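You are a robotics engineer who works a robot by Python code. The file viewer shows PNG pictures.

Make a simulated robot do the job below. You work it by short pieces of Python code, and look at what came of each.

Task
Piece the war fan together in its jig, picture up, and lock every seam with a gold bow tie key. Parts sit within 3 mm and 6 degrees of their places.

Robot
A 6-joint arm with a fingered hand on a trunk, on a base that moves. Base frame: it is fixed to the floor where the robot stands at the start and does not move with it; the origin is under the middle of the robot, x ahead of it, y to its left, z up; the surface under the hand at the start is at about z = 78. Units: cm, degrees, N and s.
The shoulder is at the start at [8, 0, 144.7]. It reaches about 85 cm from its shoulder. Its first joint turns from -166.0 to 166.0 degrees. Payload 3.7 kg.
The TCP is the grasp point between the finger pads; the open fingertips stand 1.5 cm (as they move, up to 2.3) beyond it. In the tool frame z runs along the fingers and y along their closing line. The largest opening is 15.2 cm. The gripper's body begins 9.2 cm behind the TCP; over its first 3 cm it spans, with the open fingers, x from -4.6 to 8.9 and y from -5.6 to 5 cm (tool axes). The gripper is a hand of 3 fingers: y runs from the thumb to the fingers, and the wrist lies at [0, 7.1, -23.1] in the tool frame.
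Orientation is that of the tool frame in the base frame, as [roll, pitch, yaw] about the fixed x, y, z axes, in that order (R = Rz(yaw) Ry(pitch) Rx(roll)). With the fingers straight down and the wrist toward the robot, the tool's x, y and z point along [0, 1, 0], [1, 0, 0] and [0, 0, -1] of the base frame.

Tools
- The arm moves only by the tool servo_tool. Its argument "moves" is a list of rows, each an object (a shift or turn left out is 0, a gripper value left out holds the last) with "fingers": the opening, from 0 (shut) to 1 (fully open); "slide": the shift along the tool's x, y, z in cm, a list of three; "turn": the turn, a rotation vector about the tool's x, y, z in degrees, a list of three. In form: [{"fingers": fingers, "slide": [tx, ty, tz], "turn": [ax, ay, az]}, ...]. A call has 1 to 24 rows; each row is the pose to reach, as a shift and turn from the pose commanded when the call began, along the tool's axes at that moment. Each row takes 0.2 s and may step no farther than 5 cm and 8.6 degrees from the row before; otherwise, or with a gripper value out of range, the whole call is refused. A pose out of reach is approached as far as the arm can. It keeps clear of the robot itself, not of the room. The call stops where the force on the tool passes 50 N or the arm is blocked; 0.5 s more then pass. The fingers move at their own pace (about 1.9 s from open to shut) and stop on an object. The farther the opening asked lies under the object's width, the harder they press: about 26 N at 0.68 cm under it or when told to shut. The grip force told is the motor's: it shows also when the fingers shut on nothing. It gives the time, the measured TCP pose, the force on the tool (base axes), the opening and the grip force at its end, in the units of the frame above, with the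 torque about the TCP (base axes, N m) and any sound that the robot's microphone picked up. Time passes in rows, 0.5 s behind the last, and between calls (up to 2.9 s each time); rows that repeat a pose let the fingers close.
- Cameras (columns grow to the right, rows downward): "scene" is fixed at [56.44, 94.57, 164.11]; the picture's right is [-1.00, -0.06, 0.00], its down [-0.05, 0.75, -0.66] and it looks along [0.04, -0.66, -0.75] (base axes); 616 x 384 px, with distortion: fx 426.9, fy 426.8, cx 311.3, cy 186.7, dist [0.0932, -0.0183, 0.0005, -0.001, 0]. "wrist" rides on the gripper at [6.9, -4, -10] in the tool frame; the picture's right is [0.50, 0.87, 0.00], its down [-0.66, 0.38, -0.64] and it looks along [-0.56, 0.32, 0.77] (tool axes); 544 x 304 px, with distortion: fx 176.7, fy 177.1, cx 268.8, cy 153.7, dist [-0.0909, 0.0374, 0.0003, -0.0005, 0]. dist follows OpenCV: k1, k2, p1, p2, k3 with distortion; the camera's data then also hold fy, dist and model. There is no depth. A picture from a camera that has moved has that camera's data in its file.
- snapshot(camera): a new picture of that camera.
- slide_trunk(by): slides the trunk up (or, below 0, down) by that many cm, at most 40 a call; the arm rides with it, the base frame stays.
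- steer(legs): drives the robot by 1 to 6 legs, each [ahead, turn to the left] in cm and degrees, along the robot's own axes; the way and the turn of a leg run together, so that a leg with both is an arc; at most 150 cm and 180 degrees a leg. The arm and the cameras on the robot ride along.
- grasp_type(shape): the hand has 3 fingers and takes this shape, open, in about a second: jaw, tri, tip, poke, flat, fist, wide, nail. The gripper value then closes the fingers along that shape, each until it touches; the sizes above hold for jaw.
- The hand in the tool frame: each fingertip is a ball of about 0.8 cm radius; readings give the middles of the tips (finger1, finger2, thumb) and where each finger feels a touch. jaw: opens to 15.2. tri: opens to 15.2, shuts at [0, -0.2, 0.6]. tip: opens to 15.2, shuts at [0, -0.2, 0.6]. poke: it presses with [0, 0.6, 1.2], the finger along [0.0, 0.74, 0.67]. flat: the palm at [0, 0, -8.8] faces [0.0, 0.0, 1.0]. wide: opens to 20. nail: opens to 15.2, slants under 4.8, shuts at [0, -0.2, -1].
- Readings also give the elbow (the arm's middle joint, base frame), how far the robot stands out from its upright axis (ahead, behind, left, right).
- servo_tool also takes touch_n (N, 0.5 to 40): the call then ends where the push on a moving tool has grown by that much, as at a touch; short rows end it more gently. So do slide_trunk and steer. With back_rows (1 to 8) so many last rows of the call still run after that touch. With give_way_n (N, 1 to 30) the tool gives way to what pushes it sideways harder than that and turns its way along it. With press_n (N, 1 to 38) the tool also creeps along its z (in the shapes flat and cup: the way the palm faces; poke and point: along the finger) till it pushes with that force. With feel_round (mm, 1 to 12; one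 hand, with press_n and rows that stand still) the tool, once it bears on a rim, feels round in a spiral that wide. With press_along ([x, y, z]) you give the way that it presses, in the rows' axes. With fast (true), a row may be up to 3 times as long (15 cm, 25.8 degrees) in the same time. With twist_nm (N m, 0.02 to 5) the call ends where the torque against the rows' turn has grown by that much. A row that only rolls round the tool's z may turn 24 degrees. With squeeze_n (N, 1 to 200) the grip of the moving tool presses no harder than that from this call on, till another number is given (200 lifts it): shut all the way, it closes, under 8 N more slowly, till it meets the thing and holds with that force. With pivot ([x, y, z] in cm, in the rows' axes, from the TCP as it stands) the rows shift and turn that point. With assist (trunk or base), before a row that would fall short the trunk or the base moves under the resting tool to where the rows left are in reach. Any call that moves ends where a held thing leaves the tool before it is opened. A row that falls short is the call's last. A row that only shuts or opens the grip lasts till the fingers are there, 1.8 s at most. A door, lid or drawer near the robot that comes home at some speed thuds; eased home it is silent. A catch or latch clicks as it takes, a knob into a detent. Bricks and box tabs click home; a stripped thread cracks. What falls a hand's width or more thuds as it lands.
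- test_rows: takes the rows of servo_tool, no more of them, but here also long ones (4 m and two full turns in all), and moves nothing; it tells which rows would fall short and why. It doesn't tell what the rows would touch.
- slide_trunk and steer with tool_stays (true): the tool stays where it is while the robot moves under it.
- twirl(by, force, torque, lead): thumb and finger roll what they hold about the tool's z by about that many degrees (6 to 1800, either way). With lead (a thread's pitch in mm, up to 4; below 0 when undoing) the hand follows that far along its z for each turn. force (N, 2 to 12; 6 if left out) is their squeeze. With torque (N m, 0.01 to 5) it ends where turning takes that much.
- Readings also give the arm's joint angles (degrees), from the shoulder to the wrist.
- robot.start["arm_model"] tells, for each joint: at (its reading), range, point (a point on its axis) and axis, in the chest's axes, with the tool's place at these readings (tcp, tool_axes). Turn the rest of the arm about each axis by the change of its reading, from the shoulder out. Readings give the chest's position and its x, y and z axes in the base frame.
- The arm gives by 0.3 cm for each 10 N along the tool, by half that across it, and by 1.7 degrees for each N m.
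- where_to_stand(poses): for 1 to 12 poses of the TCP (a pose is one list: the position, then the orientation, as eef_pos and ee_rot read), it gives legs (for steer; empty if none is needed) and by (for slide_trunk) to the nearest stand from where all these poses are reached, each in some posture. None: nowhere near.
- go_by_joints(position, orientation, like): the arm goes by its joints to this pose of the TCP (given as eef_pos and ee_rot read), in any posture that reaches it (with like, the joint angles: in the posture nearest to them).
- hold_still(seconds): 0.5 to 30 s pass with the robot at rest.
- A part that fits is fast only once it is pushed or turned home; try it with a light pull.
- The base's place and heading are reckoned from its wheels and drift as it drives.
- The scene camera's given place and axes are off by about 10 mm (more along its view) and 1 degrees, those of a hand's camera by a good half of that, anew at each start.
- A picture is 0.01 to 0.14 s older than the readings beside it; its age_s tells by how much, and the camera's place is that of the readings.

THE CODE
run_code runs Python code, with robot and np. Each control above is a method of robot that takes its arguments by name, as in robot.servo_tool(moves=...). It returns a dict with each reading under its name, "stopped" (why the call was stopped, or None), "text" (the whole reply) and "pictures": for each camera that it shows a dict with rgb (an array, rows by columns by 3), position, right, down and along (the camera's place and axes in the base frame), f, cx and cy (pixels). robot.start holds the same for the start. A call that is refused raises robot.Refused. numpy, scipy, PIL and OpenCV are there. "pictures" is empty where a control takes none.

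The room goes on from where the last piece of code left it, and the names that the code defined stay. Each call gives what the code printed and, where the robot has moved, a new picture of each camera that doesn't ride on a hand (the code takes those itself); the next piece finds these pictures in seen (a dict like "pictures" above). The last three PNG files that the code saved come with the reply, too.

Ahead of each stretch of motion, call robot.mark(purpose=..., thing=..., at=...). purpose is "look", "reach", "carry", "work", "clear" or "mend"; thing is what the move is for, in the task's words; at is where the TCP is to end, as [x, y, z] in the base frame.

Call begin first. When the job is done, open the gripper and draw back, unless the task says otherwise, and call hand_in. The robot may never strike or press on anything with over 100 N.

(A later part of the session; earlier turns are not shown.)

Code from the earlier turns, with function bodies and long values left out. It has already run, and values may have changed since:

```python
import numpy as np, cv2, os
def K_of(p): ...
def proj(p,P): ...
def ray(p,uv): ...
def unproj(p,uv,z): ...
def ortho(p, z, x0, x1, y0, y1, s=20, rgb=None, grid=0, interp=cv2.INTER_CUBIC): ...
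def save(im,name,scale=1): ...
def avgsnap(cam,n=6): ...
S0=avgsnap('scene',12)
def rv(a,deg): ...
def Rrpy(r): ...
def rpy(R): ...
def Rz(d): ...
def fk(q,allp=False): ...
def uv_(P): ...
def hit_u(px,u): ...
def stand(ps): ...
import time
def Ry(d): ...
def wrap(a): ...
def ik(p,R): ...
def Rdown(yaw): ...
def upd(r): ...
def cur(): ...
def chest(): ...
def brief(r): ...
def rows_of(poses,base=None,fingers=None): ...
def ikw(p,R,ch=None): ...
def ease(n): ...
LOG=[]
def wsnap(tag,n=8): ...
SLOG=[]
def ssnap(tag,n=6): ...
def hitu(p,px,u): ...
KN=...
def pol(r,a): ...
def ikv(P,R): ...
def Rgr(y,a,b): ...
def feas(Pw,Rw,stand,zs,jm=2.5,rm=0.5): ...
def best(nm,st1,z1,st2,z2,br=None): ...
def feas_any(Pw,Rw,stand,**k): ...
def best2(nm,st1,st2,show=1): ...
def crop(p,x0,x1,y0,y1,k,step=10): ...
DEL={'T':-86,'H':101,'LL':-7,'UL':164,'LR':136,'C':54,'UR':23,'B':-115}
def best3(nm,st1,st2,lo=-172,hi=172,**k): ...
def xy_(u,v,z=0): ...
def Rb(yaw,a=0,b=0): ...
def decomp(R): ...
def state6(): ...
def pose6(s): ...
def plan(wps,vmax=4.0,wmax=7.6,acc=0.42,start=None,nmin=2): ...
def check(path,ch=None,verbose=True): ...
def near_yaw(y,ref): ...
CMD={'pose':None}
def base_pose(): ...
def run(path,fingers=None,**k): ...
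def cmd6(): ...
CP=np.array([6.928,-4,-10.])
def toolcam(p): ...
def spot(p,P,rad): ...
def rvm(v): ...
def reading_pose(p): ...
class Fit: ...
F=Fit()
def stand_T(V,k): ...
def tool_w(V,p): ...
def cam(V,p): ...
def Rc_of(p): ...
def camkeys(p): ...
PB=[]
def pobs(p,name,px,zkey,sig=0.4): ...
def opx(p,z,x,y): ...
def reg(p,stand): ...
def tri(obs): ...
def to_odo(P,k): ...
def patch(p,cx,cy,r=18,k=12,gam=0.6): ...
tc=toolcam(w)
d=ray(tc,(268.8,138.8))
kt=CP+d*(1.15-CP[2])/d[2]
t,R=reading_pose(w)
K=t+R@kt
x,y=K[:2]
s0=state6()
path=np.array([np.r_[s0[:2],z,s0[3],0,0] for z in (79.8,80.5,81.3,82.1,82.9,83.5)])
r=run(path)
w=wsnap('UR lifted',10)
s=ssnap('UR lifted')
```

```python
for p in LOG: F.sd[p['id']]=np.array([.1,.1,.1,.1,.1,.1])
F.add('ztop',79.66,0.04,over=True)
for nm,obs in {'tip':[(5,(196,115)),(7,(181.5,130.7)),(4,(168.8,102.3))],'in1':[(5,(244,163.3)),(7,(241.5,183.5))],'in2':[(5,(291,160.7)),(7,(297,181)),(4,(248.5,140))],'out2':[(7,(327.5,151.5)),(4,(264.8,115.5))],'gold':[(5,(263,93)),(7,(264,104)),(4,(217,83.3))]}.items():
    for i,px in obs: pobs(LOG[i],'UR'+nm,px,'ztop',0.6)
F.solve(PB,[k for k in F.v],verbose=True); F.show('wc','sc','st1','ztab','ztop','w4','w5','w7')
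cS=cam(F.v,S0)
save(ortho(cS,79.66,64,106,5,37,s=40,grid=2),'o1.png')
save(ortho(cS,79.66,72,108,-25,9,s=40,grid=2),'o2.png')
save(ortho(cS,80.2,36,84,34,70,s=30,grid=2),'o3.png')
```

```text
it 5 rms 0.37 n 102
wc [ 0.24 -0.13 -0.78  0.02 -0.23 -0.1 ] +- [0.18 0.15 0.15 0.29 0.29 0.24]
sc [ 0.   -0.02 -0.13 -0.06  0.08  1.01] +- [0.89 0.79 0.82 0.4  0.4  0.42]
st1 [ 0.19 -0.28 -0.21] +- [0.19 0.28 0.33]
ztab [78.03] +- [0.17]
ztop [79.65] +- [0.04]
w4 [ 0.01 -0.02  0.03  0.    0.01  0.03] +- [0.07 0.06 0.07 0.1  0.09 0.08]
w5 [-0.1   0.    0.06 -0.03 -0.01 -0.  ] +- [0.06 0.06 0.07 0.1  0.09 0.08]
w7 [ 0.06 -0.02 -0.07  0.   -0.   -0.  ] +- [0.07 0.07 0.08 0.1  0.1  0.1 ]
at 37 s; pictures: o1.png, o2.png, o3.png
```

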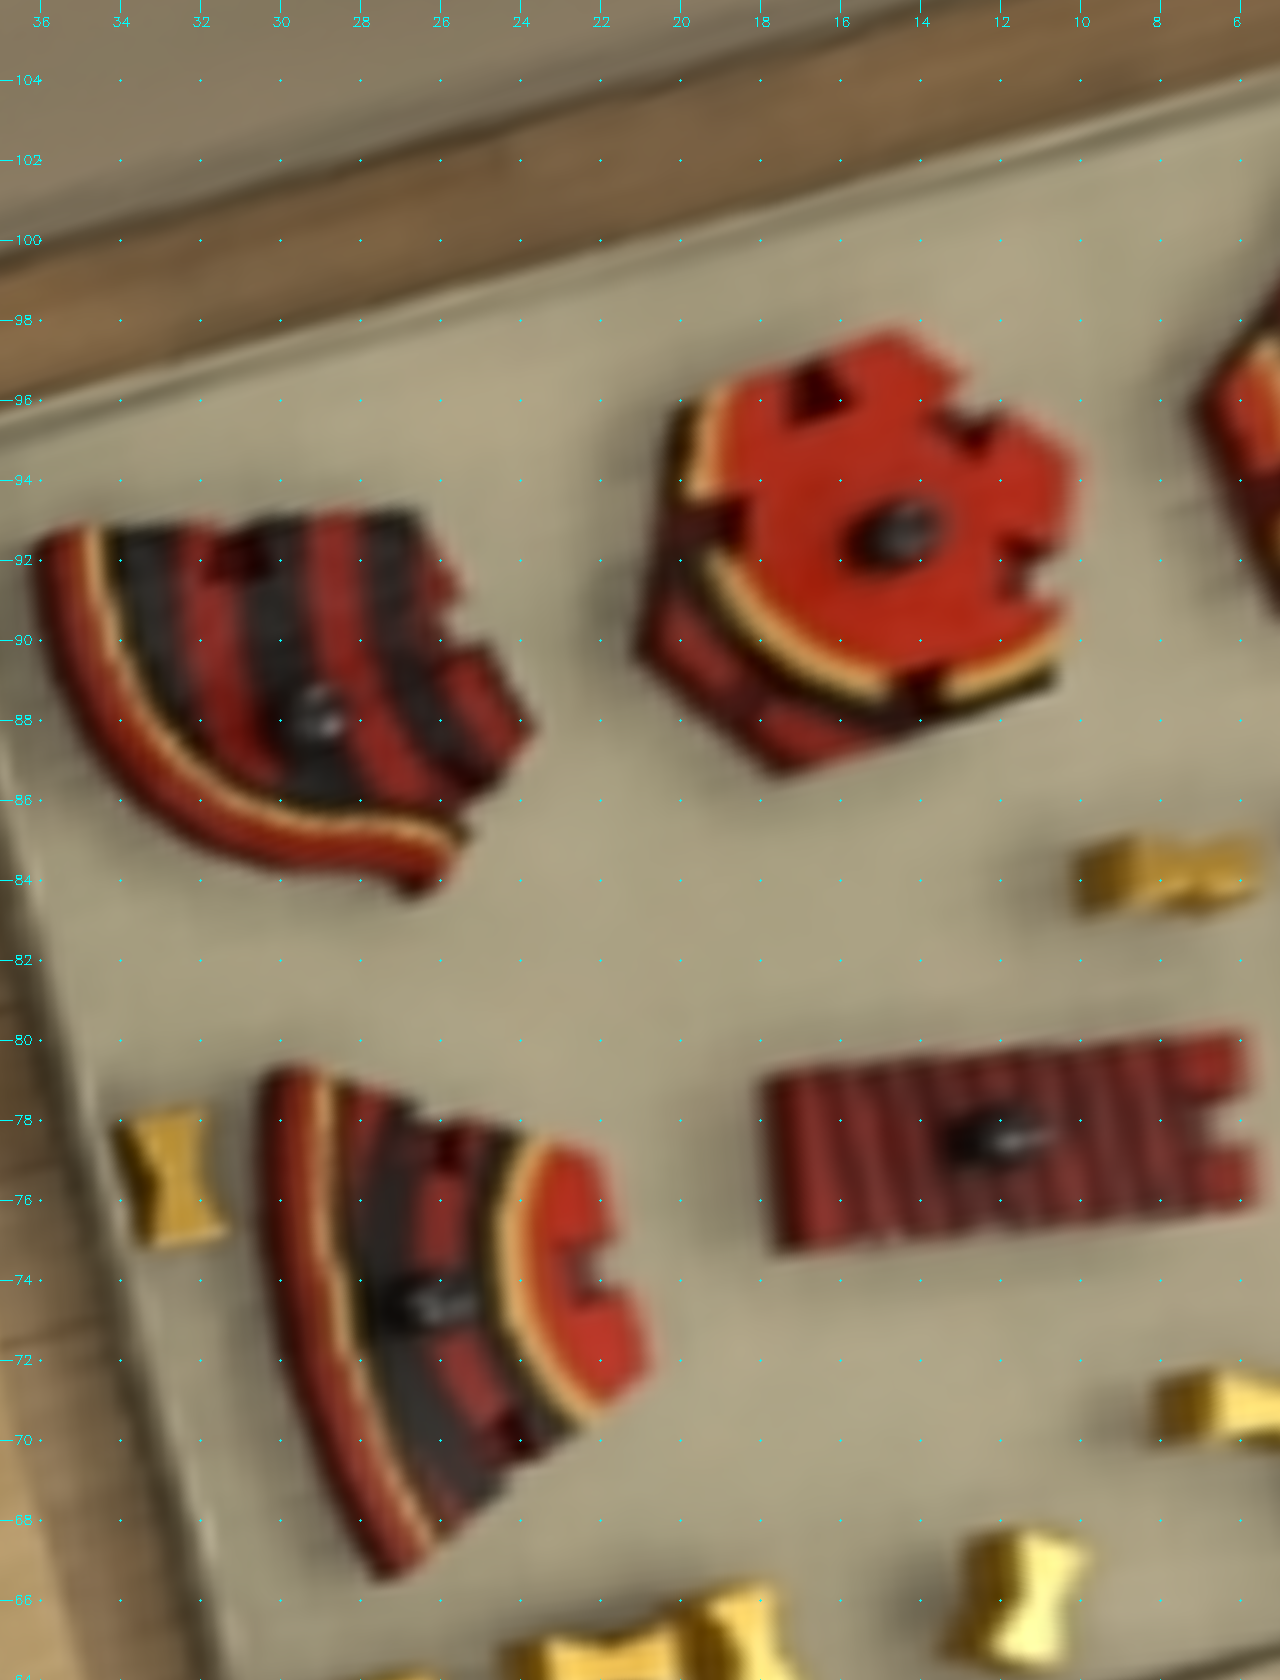

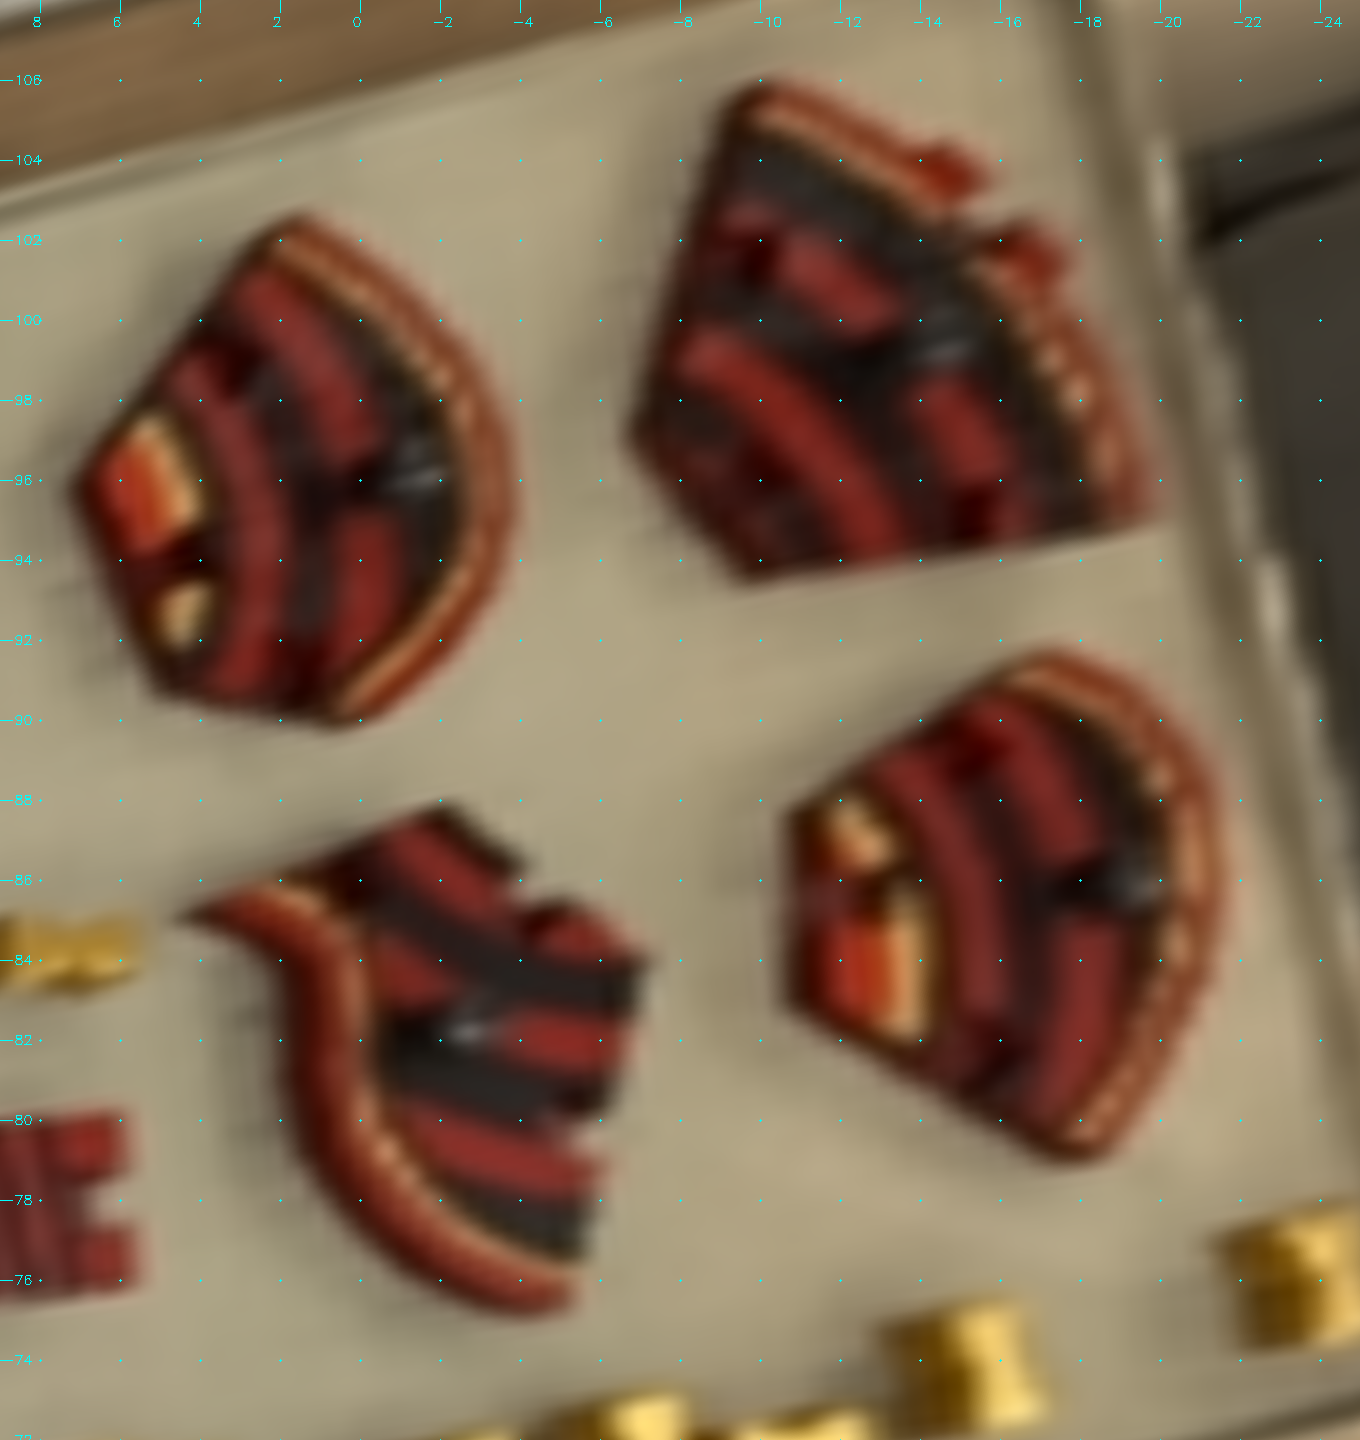

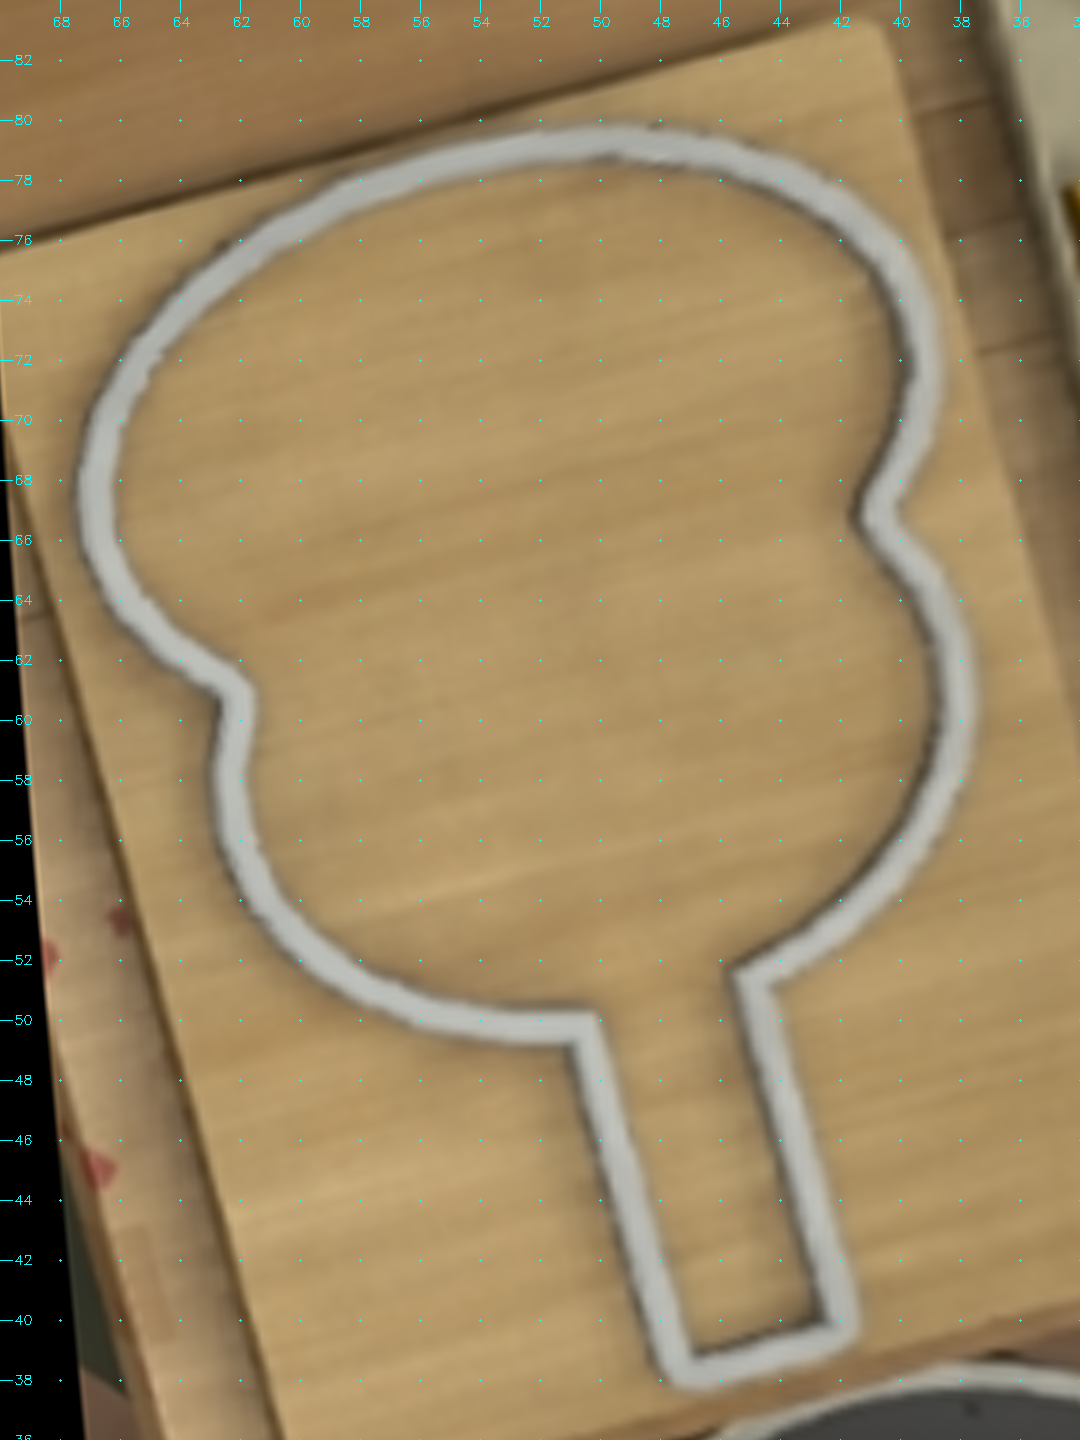

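```python
from scipy import ndimage as ndi
def R2(d):
    c,s=np.cos(np.radians(d)),np.sin(np.radians(d)); return np.array([[c,-s],[s,c]])
# initial jig outline from the scene picture
O0=np.array([63.8,51.45]); A0=16.05
TK=np.r_[np.arange(0,88,4.),87,90,93,np.arange(96,169,4.),171]
def radial(ang):
    rr=np.arange(8,17,0.02); P=O0+np.outer(rr,pol(1,A0+ang))
    uv=proj(cS,np.c_[P,np.full(len(rr),80.2)]); B=ndi.map_coordinates(S0['rgb'][...,2],[uv[:,1],uv[:,0]],order=1)
    i=np.argmax(B>135); return rr[i] if i>0 else np.nan
rl=np.array([radial(a) for a in TK]); rr_=np.array([radial(-a) for a in TK])
print(np.c_[TK,rl,rr_].round(2).T)
r0=np.nanmean([rl,rr_],0); r0[-1]=r0[-2]+0.1
cor={'T':{'I0':(71.5,20.6),'I5':(77.3,22.1),'O0':(66.4,26.9),'O5':(79.4,29.8)},
 'UL':{'I0':(83.1,-11.5),'I1':(87.7,-11.6),'O0':(78.8,-18.5),'O1':(91.8,-17.2)},
 'LL':{'I1':(88.0,-2.2),'I2':(84.1,-7.3),'O1':(85.3,3.6),'O2':(75.2,-5.2)},
 'B':{'I2':(93.6,-10.5),'I3':(97.3,-7.6),'O2':(94.9,-20.0),'O3':(106.2,-10.2)},
 'LR':{'I3':(93.3,26.6),'I4':(87.8,23.6),'O3':(92.7,35.4),'O4':(83.6,26.2)},
 'UR':{'I4':(90.7,4.1),'I5':(96.1,6.4),'O4':(89.8,-0.2),'O5':(102.6,1.6)},
 'C':{'I0':(94.6,10.0),'I1':(88.9,10.6),'I2':(86.6,17.0),'I3':(89.7,20.4),'I4':(96.1,19.4),'I5':(97.8,14.7)}}
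```

```text
[[  0.     4.     8.    12.    16.    20.    24.    28.    32.    36.
   40.    44.    48.    52.    56.    60.    64.    68.    72.    76.
   80.    84.    87.    90.    93.    96.   100.   104.   108.   112.
  116.   120.   124.   128.   132.   136.   140.   144.   148.   152.
  156.   160.   164.   168.   171.  ]
 [ 14.74  14.68  14.76  14.88  14.86  14.98  15.12  15.2   15.32  15.46
   15.62  15.7   15.68  15.66  15.44  15.26  14.98  14.42  13.86  13.
   12.08  11.1   10.68  10.46  10.6   10.9   11.42  11.94  12.28  12.66
   12.92  13.3   13.4   13.54  13.58  13.74  13.7   13.72  13.7   13.64
   13.64  13.6   13.56  13.58  15.36]
 [ 14.74  14.72  14.74  14.86  14.9   15.04  15.26  15.18  15.42  15.6
   15.62  15.76  15.8   15.84  15.7   15.64  15.32  14.92  14.5   13.52
   12.72  11.74  11.04  10.72  10.84  11.02  11.56  12.14  12.46  12.88
   13.14  13.42  13.64  13.7   13.78  13.86  13.86  13.86  13.82  13.76
   13.7   13.7   13.66  13.66  15.  ]]
at 37 s; pictures: none, as the robot has not moved
```

```python
cor['C']={'I5':(94.6,10.0),'I0':(97.8,14.7),'I1':(96.1,19.4),'I2':(89.7,20.4),'I3':(86.6,17.0),'I4':(88.9,10.6)}
r0[-1]=r0[-2]
F.add('r',r0-0.2,1.0)
F.add('I',np.array([pol(5.7,30+60*k) for k in range(6)]).ravel(),2.0)
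F.add('phi',[26,83,150,208,274,333],15)
F.add('hd',[2.2,-14.2,-25.3],[.4,1,1])     # half width, seam X, end X
F.add('gap',0.08,0.06); F.add('clr',0.2,0.15); F.add('tw',1.1,0.3); F.add('h',1.2,0.3)
F.add('jig',[63.8,51.45,16.05],[2,2,3]); F.add('zj',79.2,0.6); F.add('hw',0.9,0.4)
KC={'T':pol(9.8,0),'UL':pol(10,57),'LL':pol(9,122),'B':pol(9.8,180),'LR':pol(9,-122),'UR':pol(10,-57),'C':np.zeros(2),'H':np.array([-19.7,0])}
SEC={'T':(5,0),'UL':(0,1),'LL':(1,2),'B':(2,3),'LR':(3,4),'UR':(4,5)}
def outl(V,a):
    a=np.asarray(a,float); rr=np.interp(np.abs(wrap(a)),TK,V['r']); ar=np.radians(a)
    return np.stack([rr*np.cos(ar),rr*np.sin(ar)],-1)
def vert(V,n):
    k=int(n[1]); return V['I'].reshape(6,2)[k] if n[0]=='I' else outl(V,V['phi'][k])
def place2(pose,nm,P): return (np.asarray(P)-KC[nm])@R2(pose[2]).T+pose[:2]
IB=[]
for nm in list(cor)+['H']:
    F.add(nm+'@tray',[KN[nm][0],KN[nm][1]+1.4,16-DEL[nm]],[3,3,15])
    for n,P in cor.get(nm,{}).items():
        IB.append((lambda V,nm=nm,n=n,P=P:(place2(V[nm+'@tray'],nm,vert(V,n))-P)/0.2,['I','phi',nm+'@tray']))
for nm,P,a in [('LL',(84.0,1.2),90),('LR',(84.3,27.6),-90)]:
    IB.append((lambda V,nm=nm,a=a,P=P:(place2(V[nm+'@tray'],nm,outl(V,a))-P)/0.3,[nm+'@tray']))
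IB.append((lambda V:(place2(V['B@tray'],'B',[V['hd'][1],0])-(102.8,-16.6))/0.25,['B@tray','hd']))
for P,(sx,sy) in [((80.3,5.8),(1,1)),((75.8,5.5),(1,-1)),((79.2,17.1),(2,1)),((74.7,16.8),(2,-1))]:
    IB.append((lambda V,P=P,sx=sx,sy=sy:(place2(V['H@tray'],'H',[V['hd'][sx],sy*V['hd'][0]])-P)/0.2,['H@tray','hd']))
F.solve(IB,['I','phi','hd']+[n+'@tray' for n in KC],iters=20,verbose=True,huber=3); F.show('I','phi','hd',*[n+'@tray' for n in KC])
def lnrm(d): d=np.asarray(d,float); n=np.stack([-d[...,1],d[...,0]],-1); return n/np.linalg.norm(n,axis=-1,keepdims=True)
def edges_of(V,nm):
    """list of edges, counter-clockwise: ('seg',A,B,seam id) or ('arc',a0,a1)"""
    I=V['I'].reshape(6,2); O=outl(V,V['phi']); w,xs,xe=V['hd']; A=np.array
    if nm=='C': return [('seg',I[(k-1)%6],I[k],'c%d'%k) for k in range(6)]
    if nm=='H': return [('seg',A([xs,-w]),A([xs,w]),'h'),('seg',A([xs,w]),A([xe,w]),None),('seg',A([xe,w]),A([xe,-w]),None),('seg',A([xe,-w]),A([xs,-w]),None)]
    a,b=SEC[nm]; p0=V['phi'][a]; p1=V['phi'][b]
    if p1<p0: p0-=360
    E=[('seg',I[b],I[a],'c%d'%b),('seg',I[a],O[a],'r%d'%a)]
    if nm=='B':
        xj=-np.sqrt(V['r'][-1]**2-w*w); aj=np.degrees(np.arctan2(w,xj))
        E+=[('arc',p0,aj),('seg',A([xj,w]),A([xs,w]),None),('seg',A([xs,w]),A([xs,-w]),'h'),('seg',A([xs,-w]),A([xj,-w]),None),('arc',360-aj,p1)]
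    else: E+=[('arc',p0,p1)]
    return E+[('seg',O[b],I[b],'r%d'%b)]
def pts_of(V,nm,ei,t,E=None,nrm=False):
    E=edges_of(V,nm) if E is None else E
    P=np.zeros((len(t),2)); N=np.zeros((len(t),2))
    for j,e in enumerate(E):
        m=ei==j
        if not m.any(): continue
        if e[0]=='seg':
            n=lnrm(e[2]-e[1]); P[m]=e[1]+np.outer(t[m],e[2]-e[1])+(n*V['gap'][0]/2 if e[3] else 0); N[m]=-n
        else:
            P[m]=outl(V,t[m])
            if nrm: N[m]=-lnrm(outl(V,t[m]+1)-outl(V,t[m]-1))
    return (P,N) if nrm else P
def samples(V,nm,ds=0.35,end=0.3):
    ei=[];t=[];pk=[]
    for j,e in enumerate(edges_of(V,nm)):
        if e[0]=='seg':
            L=np.linalg.norm(e[2]-e[1]); s=np.arange(end,L-end+1e-6,ds)
            ei+=[j]*len(s); t+=list(s/L); pk+=list((np.abs(s-L/2)<1.0)&(e[3] is not None))
        else:
            s=np.arange(e[1]+end*4.5,e[2]-end*4.5,ds*4); ei+=[j]*len(s); t+=list(s); pk+=[False]*len(s)
    return np.array(ei),np.array(t),np.array(pk,bool)
def poly_of(V,nm,ds=0.25):
    ei,t,_=samples(V,nm,ds,0.0); return pts_of(V,nm,ei,t)
def o2px(P,x1,y1,s): return np.stack([(y1-P[...,1])*s-.5,(x1-P[...,0])*s-.5],-1)
def dots(im,uv,col=(0,255,255),r=1):
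    for u,v in uv:
        if abs(u)<1e4 and abs(v)<1e4: cv2.circle(im,(int(round(u*8)),int(round(v*8))),int(r*8),col,-1,cv2.LINE_AA,3)
im=ortho(cS,79.66,62,108,-25,38,s=26,grid=5)
for nm in KC: dots(im,o2px(place2(F.v[nm+'@tray'],nm,poly_of(F.v,nm)),108,38,26))
save(im,'o1.png')
```

```text
it 5 rms 0.52 n 72
I [ 6.26  2.56  2.25  5.34 -3.48  2.47 -3.99 -2.2   1.23 -6.    6.3  -3.28] +- [0.15 0.18 0.16 0.17 0.16 0.17 0.15 0.17 0.16 0.17 0.15 0.19]
phi [ 23.76  80.1  143.51 210.28 273.54 330.98] +- [1.1  0.73 1.   1.02 0.87 1.15]
hd [  2.25 -14.09 -25.44] +- [0.1  0.26 0.32]
T@tray [ 73.19  24.68 104.64] +- [0.21 0.12 1.29]
UL@tray [  86.93  -15.94 -146.54] +- [0.16 0.16 1.63]
LL@tray [80.82 -3.12 24.4 ] +- [0.12 0.18 1.08]
B@tray [ 99.85 -13.46 133.81] +- [0.14 0.14 1.04]
LR@tray [  88.89   29.74 -117.04] +- [0.18 0.11 1.19]
UR@tray [94.74  1.41 -6.36] +- [0.17 0.16 1.73]
C@tray [ 91.22  16.32 -34.97] +- [0.13 0.13 1.24]
H@tray [ 77.51  11.24 -84.68] +- [0.1  0.29 0.94]
at 37 s; pictures: o1.png
```

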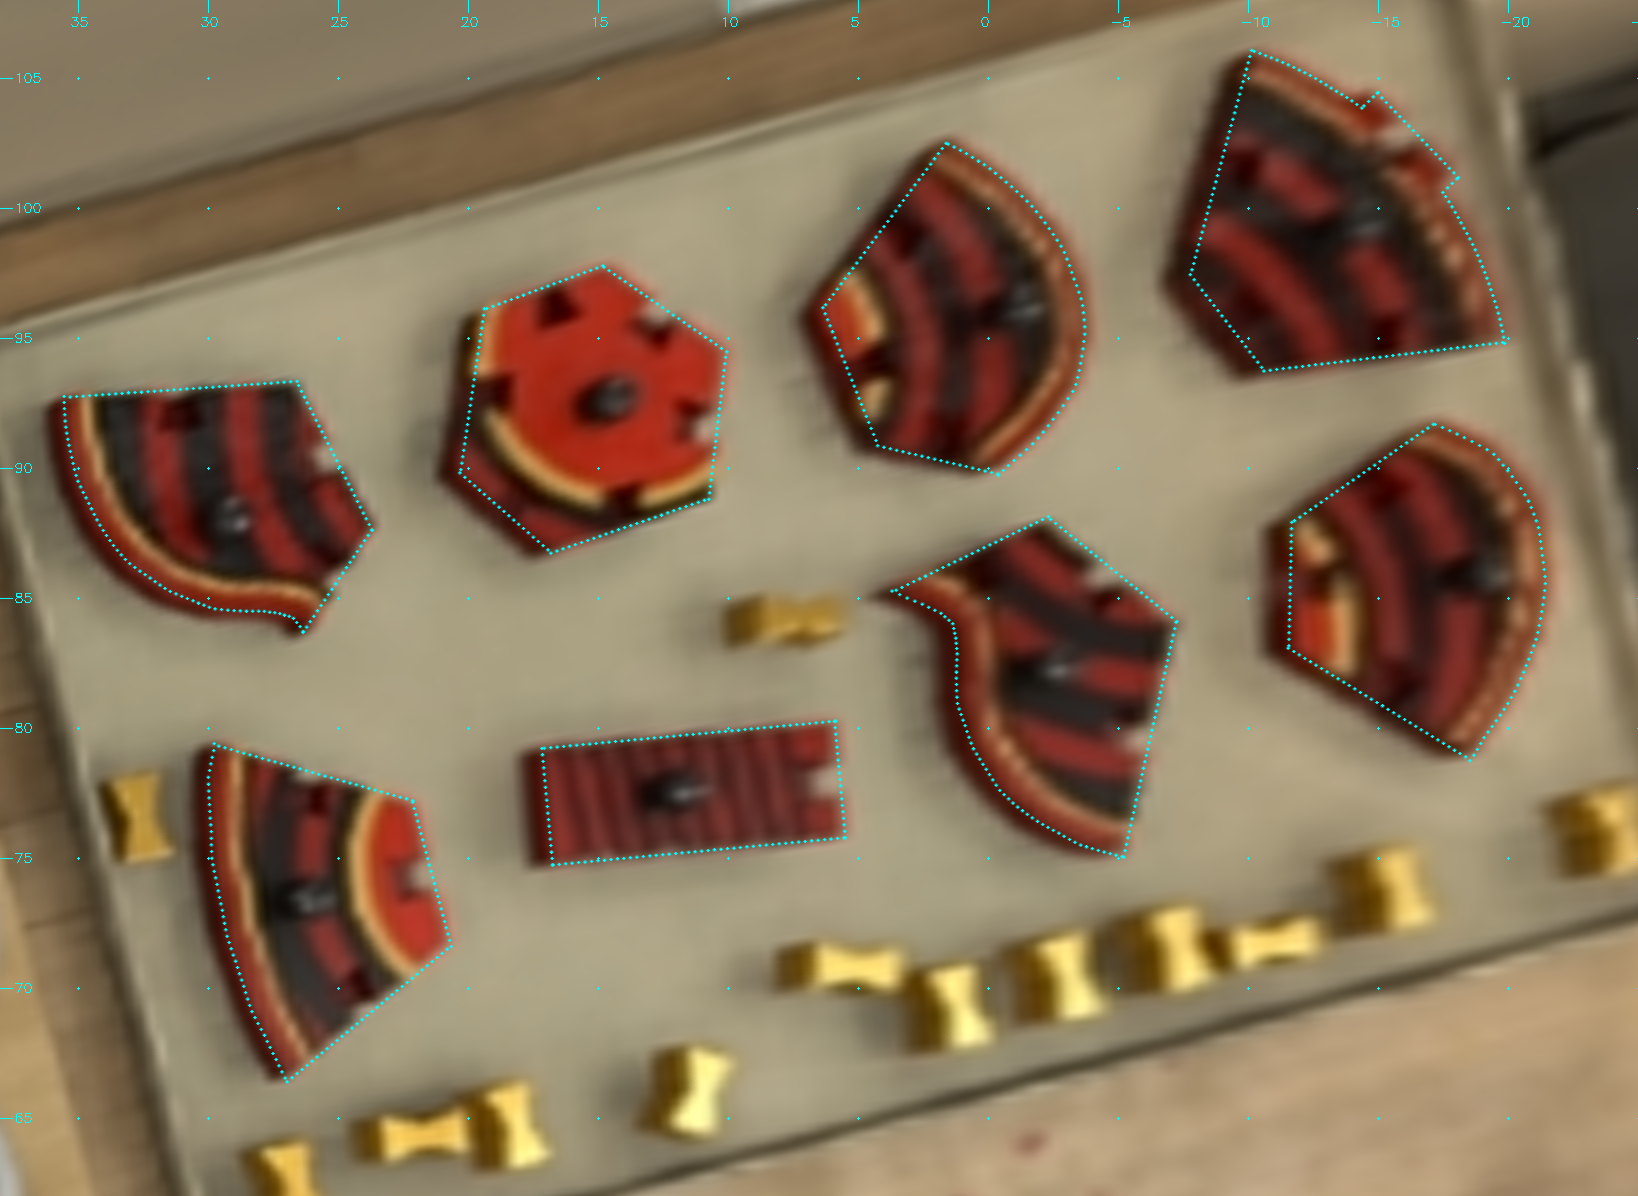

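```python
FLIP=np.diag([1,-1,-1.])
def inst_T(V,key,p):
    """local (P-KC,Z; Z=0 top) -> world"""
    nm,st=key.split('@'); e=V[key]
    if st.startswith('hand'):
        t,R=tool_w(V,p if p['id'][0]=='w' else p['wpic']); return R@rvm([e[3],e[4],0])@FLIP@Rz(e[5]),t+R@e[:3]
    z=V['ztop'][0] if st.startswith('tray') else V['zj'][0]+V['h'][0]
    return Rz(e[2]),np.array([e[0],e[1],z])
def fmask(p):
    if 'fm' not in p:
        im=cv2.GaussianBlur(p['rgb'],(0,0),0.7)
        m=(im[...,1]>im[...,0]*1.18+3)
        m=cv2.morphologyEx(m.astype(np.uint8),cv2.MORPH_OPEN,np.ones((2,2),np.uint8))
        m=cv2.morphologyEx(m,cv2.MORPH_CLOSE,cv2.getStructuringElement(cv2.MORPH_ELLIPSE,(9,9) if p['id'][0]=='w' else (5,5)))
        if p['id'][0]=='w':
            wide=p['state']['gripper_width']>9
            L=[(104,156),(160,150),(195,255),(190,304),(112,304)] if wide else [(138,152),(190,150),(200,255),(195,304),(118,304),(124,270)]
            cv2.fillPoly(m,[np.array(L,np.int32),np.array([(537-x,y) for x,y in L],np.int32)],1)
            for cx in ((135,403) if wide else (168,369)): cv2.ellipse(m,(cx,143),(27,13),0,0,360,1,-1)
            m[256:,110:430]=1; m[190:,258:281]=1
        p['fm']=cv2.dilate(m,cv2.getStructuringElement(cv2.MORPH_ELLIPSE,(5,5)))>0
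    return p['fm']
def samp(ch,uv): return ndi.map_coordinates(ch,[uv[...,1],uv[...,0]],order=1,mode='nearest')
def find_edge(p,ch,uv,n,R,thr,maskit=True):
    """rising edge along n near uv. returns offset, ok, inside and outside colours"""
    s=np.arange(-R-2.5,R+2.51,0.25); tg=np.stack([-n[:,1],n[:,0]],-1)
    pr=sum(samp(ch,uv[:,None]+s[None,:,None]*n[:,None]+k*tg[:,None]) for k in (-.8,0,.8))/3
    g=ndi.gaussian_filter1d(pr,2.0,axis=1,order=1)*4
    gi=np.where(np.abs(s)[None]<=R,g*np.exp(-0.5*(s/(1.5*R))**2)[None],-1e9); i=gi.argmax(1); ar=np.arange(len(uv))
    pk=g[ar,i]; win=np.abs(s[None]-s[i][:,None])<=1.5
    wgt=np.clip(g-0.35*pk[:,None],0,None)*win; off=(wgt*s).sum(1)/np.maximum(wgt.sum(1),1e-9)
    ok=(pk>thr)&(np.abs(s[i])<R-0.1)
    H,W=ch.shape; q=uv+off[:,None]*n
    ok&=(q[:,0]>3)&(q[:,0]<W-4)&(q[:,1]>3)&(q[:,1]<H-4)
    if maskit:
        fm=fmask(p).astype(np.float32)
        for d in (-1.5,0,1.5): ok&=samp(fm,q+d*n)<0.1
    ci=np.stack([samp(p['rgb'][...,c],q-1.6*n) for c in range(3)],-1); co=np.stack([samp(p['rgb'][...,c],q+1.6*n) for c in range(3)],-1)
    return off,ok,ci,co
SHAPE=['r','I','phi','hd','gap','h']
def img_n(c,P,T,N):
    uv=proj(c,P); tg=proj(c,P+0.05*T)-uv; n=lnrm(tg+1e-9); sg=np.sign(np.sum((proj(c,P+0.05*N)-uv)*n,1)); return uv,n*sg[:,None]
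def occluded(p,c,P,me):
    """is P hidden by another piece listed in this picture?"""
    out=np.zeros(len(P),bool); uv=proj(c,P)
    for key in p.get('inst',[]):
        if key==me or not key.split('@')[1].startswith('hand'): continue
        nm=key.split('@')[0]; R,t=inst_T(F.v,key,p); Q=poly_of(F.v,nm,0.5)-KC[nm]
        for z in (0,-F.v['h'][0]):
            pl=proj(c,np.c_[Q,np.full(len(Q),z)]@R.T+t).astype(np.float32)
            out|=np.array([cv2.pointPolygonTest(pl,(float(a),float(b)),True)>-2.5 for a,b in uv])
    return out
def piece_block(p,key,R=2.0,sig=None,ds=None):
    V=F.v; nm=key.split('@')[0]; c=cam(V,p); Rw,tw=inst_T(V,key,p); sc=p['id'][0]=='s'
    dist=np.linalg.norm(tw-c['position']); ds=ds or max(0.25,1.6*dist/c['f'])
    ei,t,pk=samples(V,nm,ds,max(0.3,1.2*dist/c['f'])); P2,N2=pts_of(V,nm,ei,t,nrm=True)
    P=np.c_[P2-KC[nm],np.zeros(len(t))]@Rw.T+tw; N=np.c_[N2,np.zeros(len(t))]@Rw.T; T=np.cross(Rw[:,2],N)
    facing=np.sum((c['position']-P)*N,1)>0
    # shift of the pocket in the silhouette: skip near pockets on top edges
    lev=facing.astype(float); Pz=P-np.outer(lev*V['h'][0],Rw[:,2])
    uv,n=img_n(c,Pz,T,N)
    off,ok,ci,co=find_edge(p,p['rgb'][...,1],uv,n,R,9)
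    ok&=~(pk&~facing)
    ok&=(co[:,1]>0.68*co[:,0])&(co[:,1]>62)&(co[:,2]>0.38*co[:,0])&(ci[:,1]<0.62*co[:,1])&~occluded(p,c,Pz,key)
    ei,t,lev,n,m=ei[ok],t[ok],lev[ok],n[ok],(uv+off[:,None]*n)[ok]
    sig=sig or (0.35 if sc else 0.6); bk='bs' if sc else 'bw'
    def fn(V):
        if len(t)==0: return np.zeros(0)
        Rw,tw=inst_T(V,key,p); P=np.c_[pts_of(V,nm,ei,t)-KC[nm],-lev*V['h'][0]]@Rw.T+tw
        return (np.sum((proj(cam(V,p),P)-m)*n,1)+V[bk][0])/sig
    p.setdefault('meas',{})[key]=(m,uv)
    ks=camkeys(p)+SHAPE+[key,bk,'ztop','zj']
    if sc and 'wpic' in p: ks+=camkeys(p['wpic'])
    return fn,ks
F.add('bs',0,0.15); F.add('bw',0,0.15)
# jig wall: top face edges (0 inner, 1 outer)
def jig_pts(V,kind,t,side,nrm=False):
    w,xs,xe=V['hd']; d=V['clr'][0]+side*V['tw'][0]; P=np.zeros((len(t),2)); N=np.zeros((len(t),2))
    m=kind==0; N[m]=-lnrm(outl(V,t[m]+2)-outl(V,t[m]-2)); P[m]=outl(V,t[m])
    for k,sg in ((1,1),(2,-1)):
        m=kind==k; N[m]=(0,sg); P[m]=np.c_[t[m],np.full(m.sum(),sg*w)]
    m=kind==3; N[m]=(-1,0); P[m]=np.c_[np.full(m.sum(),xe),t[m]]
    P=(P+N*np.reshape(d,(-1,1)))@R2(V['jig'][2]).T+V['jig'][:2]; P=np.c_[P,np.full(len(t),V['zj'][0]+V['hw'][0])]
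    return (P,np.c_[N@R2(V['jig'][2]).T,np.zeros(len(t))]) if nrm else P
def jig_samples(ds):
    a=np.r_[np.arange(-166,-97,ds*4),np.arange(-83,83.1,ds*3.8),np.arange(97,166,ds*4)]; x=np.arange(-25,-15.2,ds); y=np.arange(-1.7,1.8,ds)
    kind=np.r_[0*a,0*x+1,0*x+2,0*y+3].astype(int); t=np.r_[a,x,x,y]
    return np.r_[kind,kind],np.r_[t,t],np.r_[0*t,0*t+1]
def jig_block(p,R=2.0,sig=None,sides=(0,1)):
    V=F.v; c=cam(V,p); sc=p['id'][0]=='s'
    kind,t,side=jig_samples(0.45 if sc else 0.3); P,N=jig_pts(V,kind,t,side,True)
    N=N*(1-2*side)[:,None]; uv,n=img_n(c,P,np.cross([0,0,1],N),N)   # n points into the wall's top
    wpx=np.abs(np.sum((proj(c,P+N*V['tw'][0])-uv)*n,1))
    off,ok,ci,co=find_edge(p,p['rgb'][...,2],uv,n,R,9)
    ok&=(wpx>3.5)&(co[:,2]>0.78*co[:,0])&(co[:,2]>75)&~occluded(p,c,P,None)&np.isin(side,sides)
    kind,t,side,n,m=kind[ok],t[ok],side[ok],n[ok],(uv+off[:,None]*n)[ok]
    sig=sig or (0.35 if sc else 0.6); bk='bs' if sc else 'bw'
    def fn(V):
        if len(t)==0: return np.zeros(0)
        return (np.sum((proj(cam(V,p),jig_pts(V,kind,t,side))-m)*n,1)-V[bk][0])/sig
    p.setdefault('meas',{})['jig']=(m,uv)
    return fn,camkeys(p)+['r','hd','clr','tw','jig','zj','hw',bk]
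def smooth(V):
    r=V['r']; d1=np.diff(r)/np.diff(TK); mid=(TK[1:]+TK[:-1])/2; d2=np.diff(d1)/np.diff(mid)*16
    sg=np.where(np.abs(TK[1:-1]-90)<8,0.8,0.12); return np.r_[d2/sg,d1[0]/0.01]
def draw(p,keys=None,box=None,k=5):
    x0,x1,y0,y1=box or (0,p['rgb'].shape[1],0,p['rgb'].shape[0]); im=crop(p,x0,x1,y0,y1,k,20); c=cam(F.v,p)
    for key in keys or p.get('inst',[]):
        if key=='jig': uv=proj(c,jig_pts(F.v,*jig_samples(0.4)))
        else:
            nm=key.split('@')[0]; R,t=inst_T(F.v,key,p); Q=poly_of(F.v,nm,0.3)-KC[nm]; uv=proj(c,np.c_[Q,0*Q[:,0]]@R.T+t)
        dots(im,(uv-[x0,y0]+.5)*k-.5,(0,255,255),0.8)
        if key in p.get('meas',{}): dots(im,(p['meas'][key][0]-[x0,y0]+.5)*k-.5,(255,0,255),1.2)
    return im
def blocks_for(pics,R=2.0):
    B=[]
    for p in pics:
        for key in p.get('inst',[]):
            B.append(jig_block(p,R if p['id'][0]=='w' else min(R,1.8)) if key=='jig' else piece_block(p,key,R if p['id'][0]=='w' else min(R,1.8)))
    return B
TR=[n+'@tray' for n in KC]
S0['inst']=TR+['jig']
for i in (0,1,2,3,5,7,9,10): LOG[i]['inst']=list(TR)
LOG[1]['inst']=['T@tray','H@tray','C@tray','UL@tray']; LOG[0]['inst']=['H@tray','LL@tray','UR@tray']
F.add('UR@tray2',F.v['UR@tray'],[.3,.3,3])
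for i in (9,10): LOG[i]['inst']=[k if k!='UR@tray' else 'UR@tray2' for k in TR]
PICS=[S0]+[LOG[i] for i in (0,1,2,3,5,7,9,10)]
for k in ('I','phi','hd'): F.m[k]=F.v[k].copy()
def allfree(pics): 
    fr=['wc','sc','bs','bw','ztop','ztab','zj','hw','tw','clr']+SHAPE+[k for k in F.v if k.startswith('p_') or k.startswith('st')]
    for p in pics: fr+=camkeys(p)+p.get('inst',[])
    return fr
t0=time.time()
for R in (4,2.5,2):
    B=blocks_for(PICS,R); F.solve(B+PB[:-0 or None]+[(smooth,['r'])],allfree(PICS)+['w4'],iters=3,verbose=True); print(time.time()-t0)
F.show('wc','sc','st1','ztab','ztop','h','gap','clr','tw','hd','jig','zj','hw','I','phi','bs','bw','UR@tray','UR@tray2')
save(draw(LOG[9],k=3),'d1.png'); save(draw(LOG[3],k=3),'d2.png'); save(draw(S0,box=(160,430,70,380),k=5),'d3.png')
```

```text
Traceback (most recent call last):
  File "code37", line 136, in <module>
    B=blocks_for(PICS,R); F.solve(B+PB[:-0 or None]+[(smooth,['r'])],allfree(PICS)+['w4'],iters=3,verbose=True); print(time.time()-t0)
  File "code37", line 120, in blocks_for
    B.append(jig_block(p,R if p['id'][0]=='w' else min(R,1.8)) if key=='jig' else piece_block(p,key,R if p['id'][0]=='w' else min(R,1.8)))
                                                                                  ~~~~~~~~~~~^^^^^^^^^^^^^^^^^^^^^^^^^^^^^^^^^^^^^^^^^^^^
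  File "code37", line 65, in piece_block
    ok&=(co[:,1]>0.68*co[:,0])&(co[:,1]>62)&(co[:,2]>0.38*co[:,0])&(ci[:,1]<0.62*co[:,1])&~occluded(p,c,Pz,key)
                                                                                           ~~~~~~~~^^^^^^^^^^^^
  File "code37", line 48, in occluded
    if key==me or not key.split('@')[1].startswith('hand'): continue
                      ~~~~~~~~~~~~~~^^^
IndexError: list index out of range
at 37 s; pictures: none, as the robot has not moved
```

```python
def occluded(p,c,P,me):
    out=np.zeros(len(P),bool); uv=proj(c,P)
    for key in p.get('inst',[]):
        if key==me or '@hand' not in key: continue
        nm=key.split('@')[0]; R,t=inst_T(F.v,key,p); Q=poly_of(F.v,nm,0.5)-KC[nm]
        for z in (0,-F.v['h'][0]):
            pl=proj(c,np.c_[Q,np.full(len(Q),z)]@R.T+t).astype(np.float32)
            out|=np.array([cv2.pointPolygonTest(pl,(float(a),float(b)),True)>-2.5 for a,b in uv])
    return out
t0=time.time()
for R in (4,2.5,2):
    B=blocks_for(PICS,R); F.solve(B+PB+[(smooth,['r'])],allfree(PICS)+['w4'],iters=3,verbose=True); print(time.time()-t0)
F.show('wc','sc','st1','ztab','ztop','h','gap','clr','tw','hd','jig','zj','hw','I','phi','bs','bw','UR@tray','UR@tray2')
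save(draw(LOG[9],k=3),'d1.png'); save(draw(LOG[3],k=3),'d2.png'); save(draw(S0,box=(160,430,70,380),k=5),'d3.png')
```

```text
it 2 rms 0.46 n 3144
6.622756481170654
it 2 rms 0.45 n 3237
13.09777307510376
it 2 rms 0.43 n 3247
21.578354835510254
wc [ 0.37 -0.26 -0.65  0.42 -0.4  -0.04] +- [0.09 0.09 0.08 0.05 0.13 0.15]
sc [ 0.51  0.07 -0.03 -0.03 -0.2   1.14] +- [0.37 0.32 0.3  0.06 0.14 0.15]
st1 [ 0.19 -0.12 -0.15] +- [0.14 0.16 0.09]
ztab [78.05] +- [0.05]
ztop [79.65] +- [0.04]
h [1.04] +- [0.02]
gap [0.1] +- [0.04]
clr [0.15] +- [0.02]
tw [1.04] +- [0.02]
hd [  2.25 -14.2  -25.55] +- [0.01 0.12 0.14]
jig [63.96 51.5  15.39] +- [0.23 0.26 0.2 ]
zj [79.34] +- [0.4]
hw [0.96] +- [0.35]
I [ 6.23  2.52  2.03  5.48 -3.71  2.7  -4.1  -2.18  1.   -5.95  6.11 -3.04] +- [0.1  0.03 0.1  0.03 0.1  0.02 0.1  0.03 0.1  0.04 0.1  0.03]
phi [ 23.51  79.67 142.94 208.35 272.8  330.62] +- [0.24 0.46 0.27 0.28 0.54 0.23]
bs [-0.06] +- [0.03]
bw [-0.1] +- [0.04]
UR@tray [94.97  1.38 -5.22] +- [0.15 0.16 0.39]
UR@tray2 [94.92  1.34 -4.38] +- [0.15 0.16 0.42]
at 37 s; pictures: d1.png, d2.png, d3.png
```

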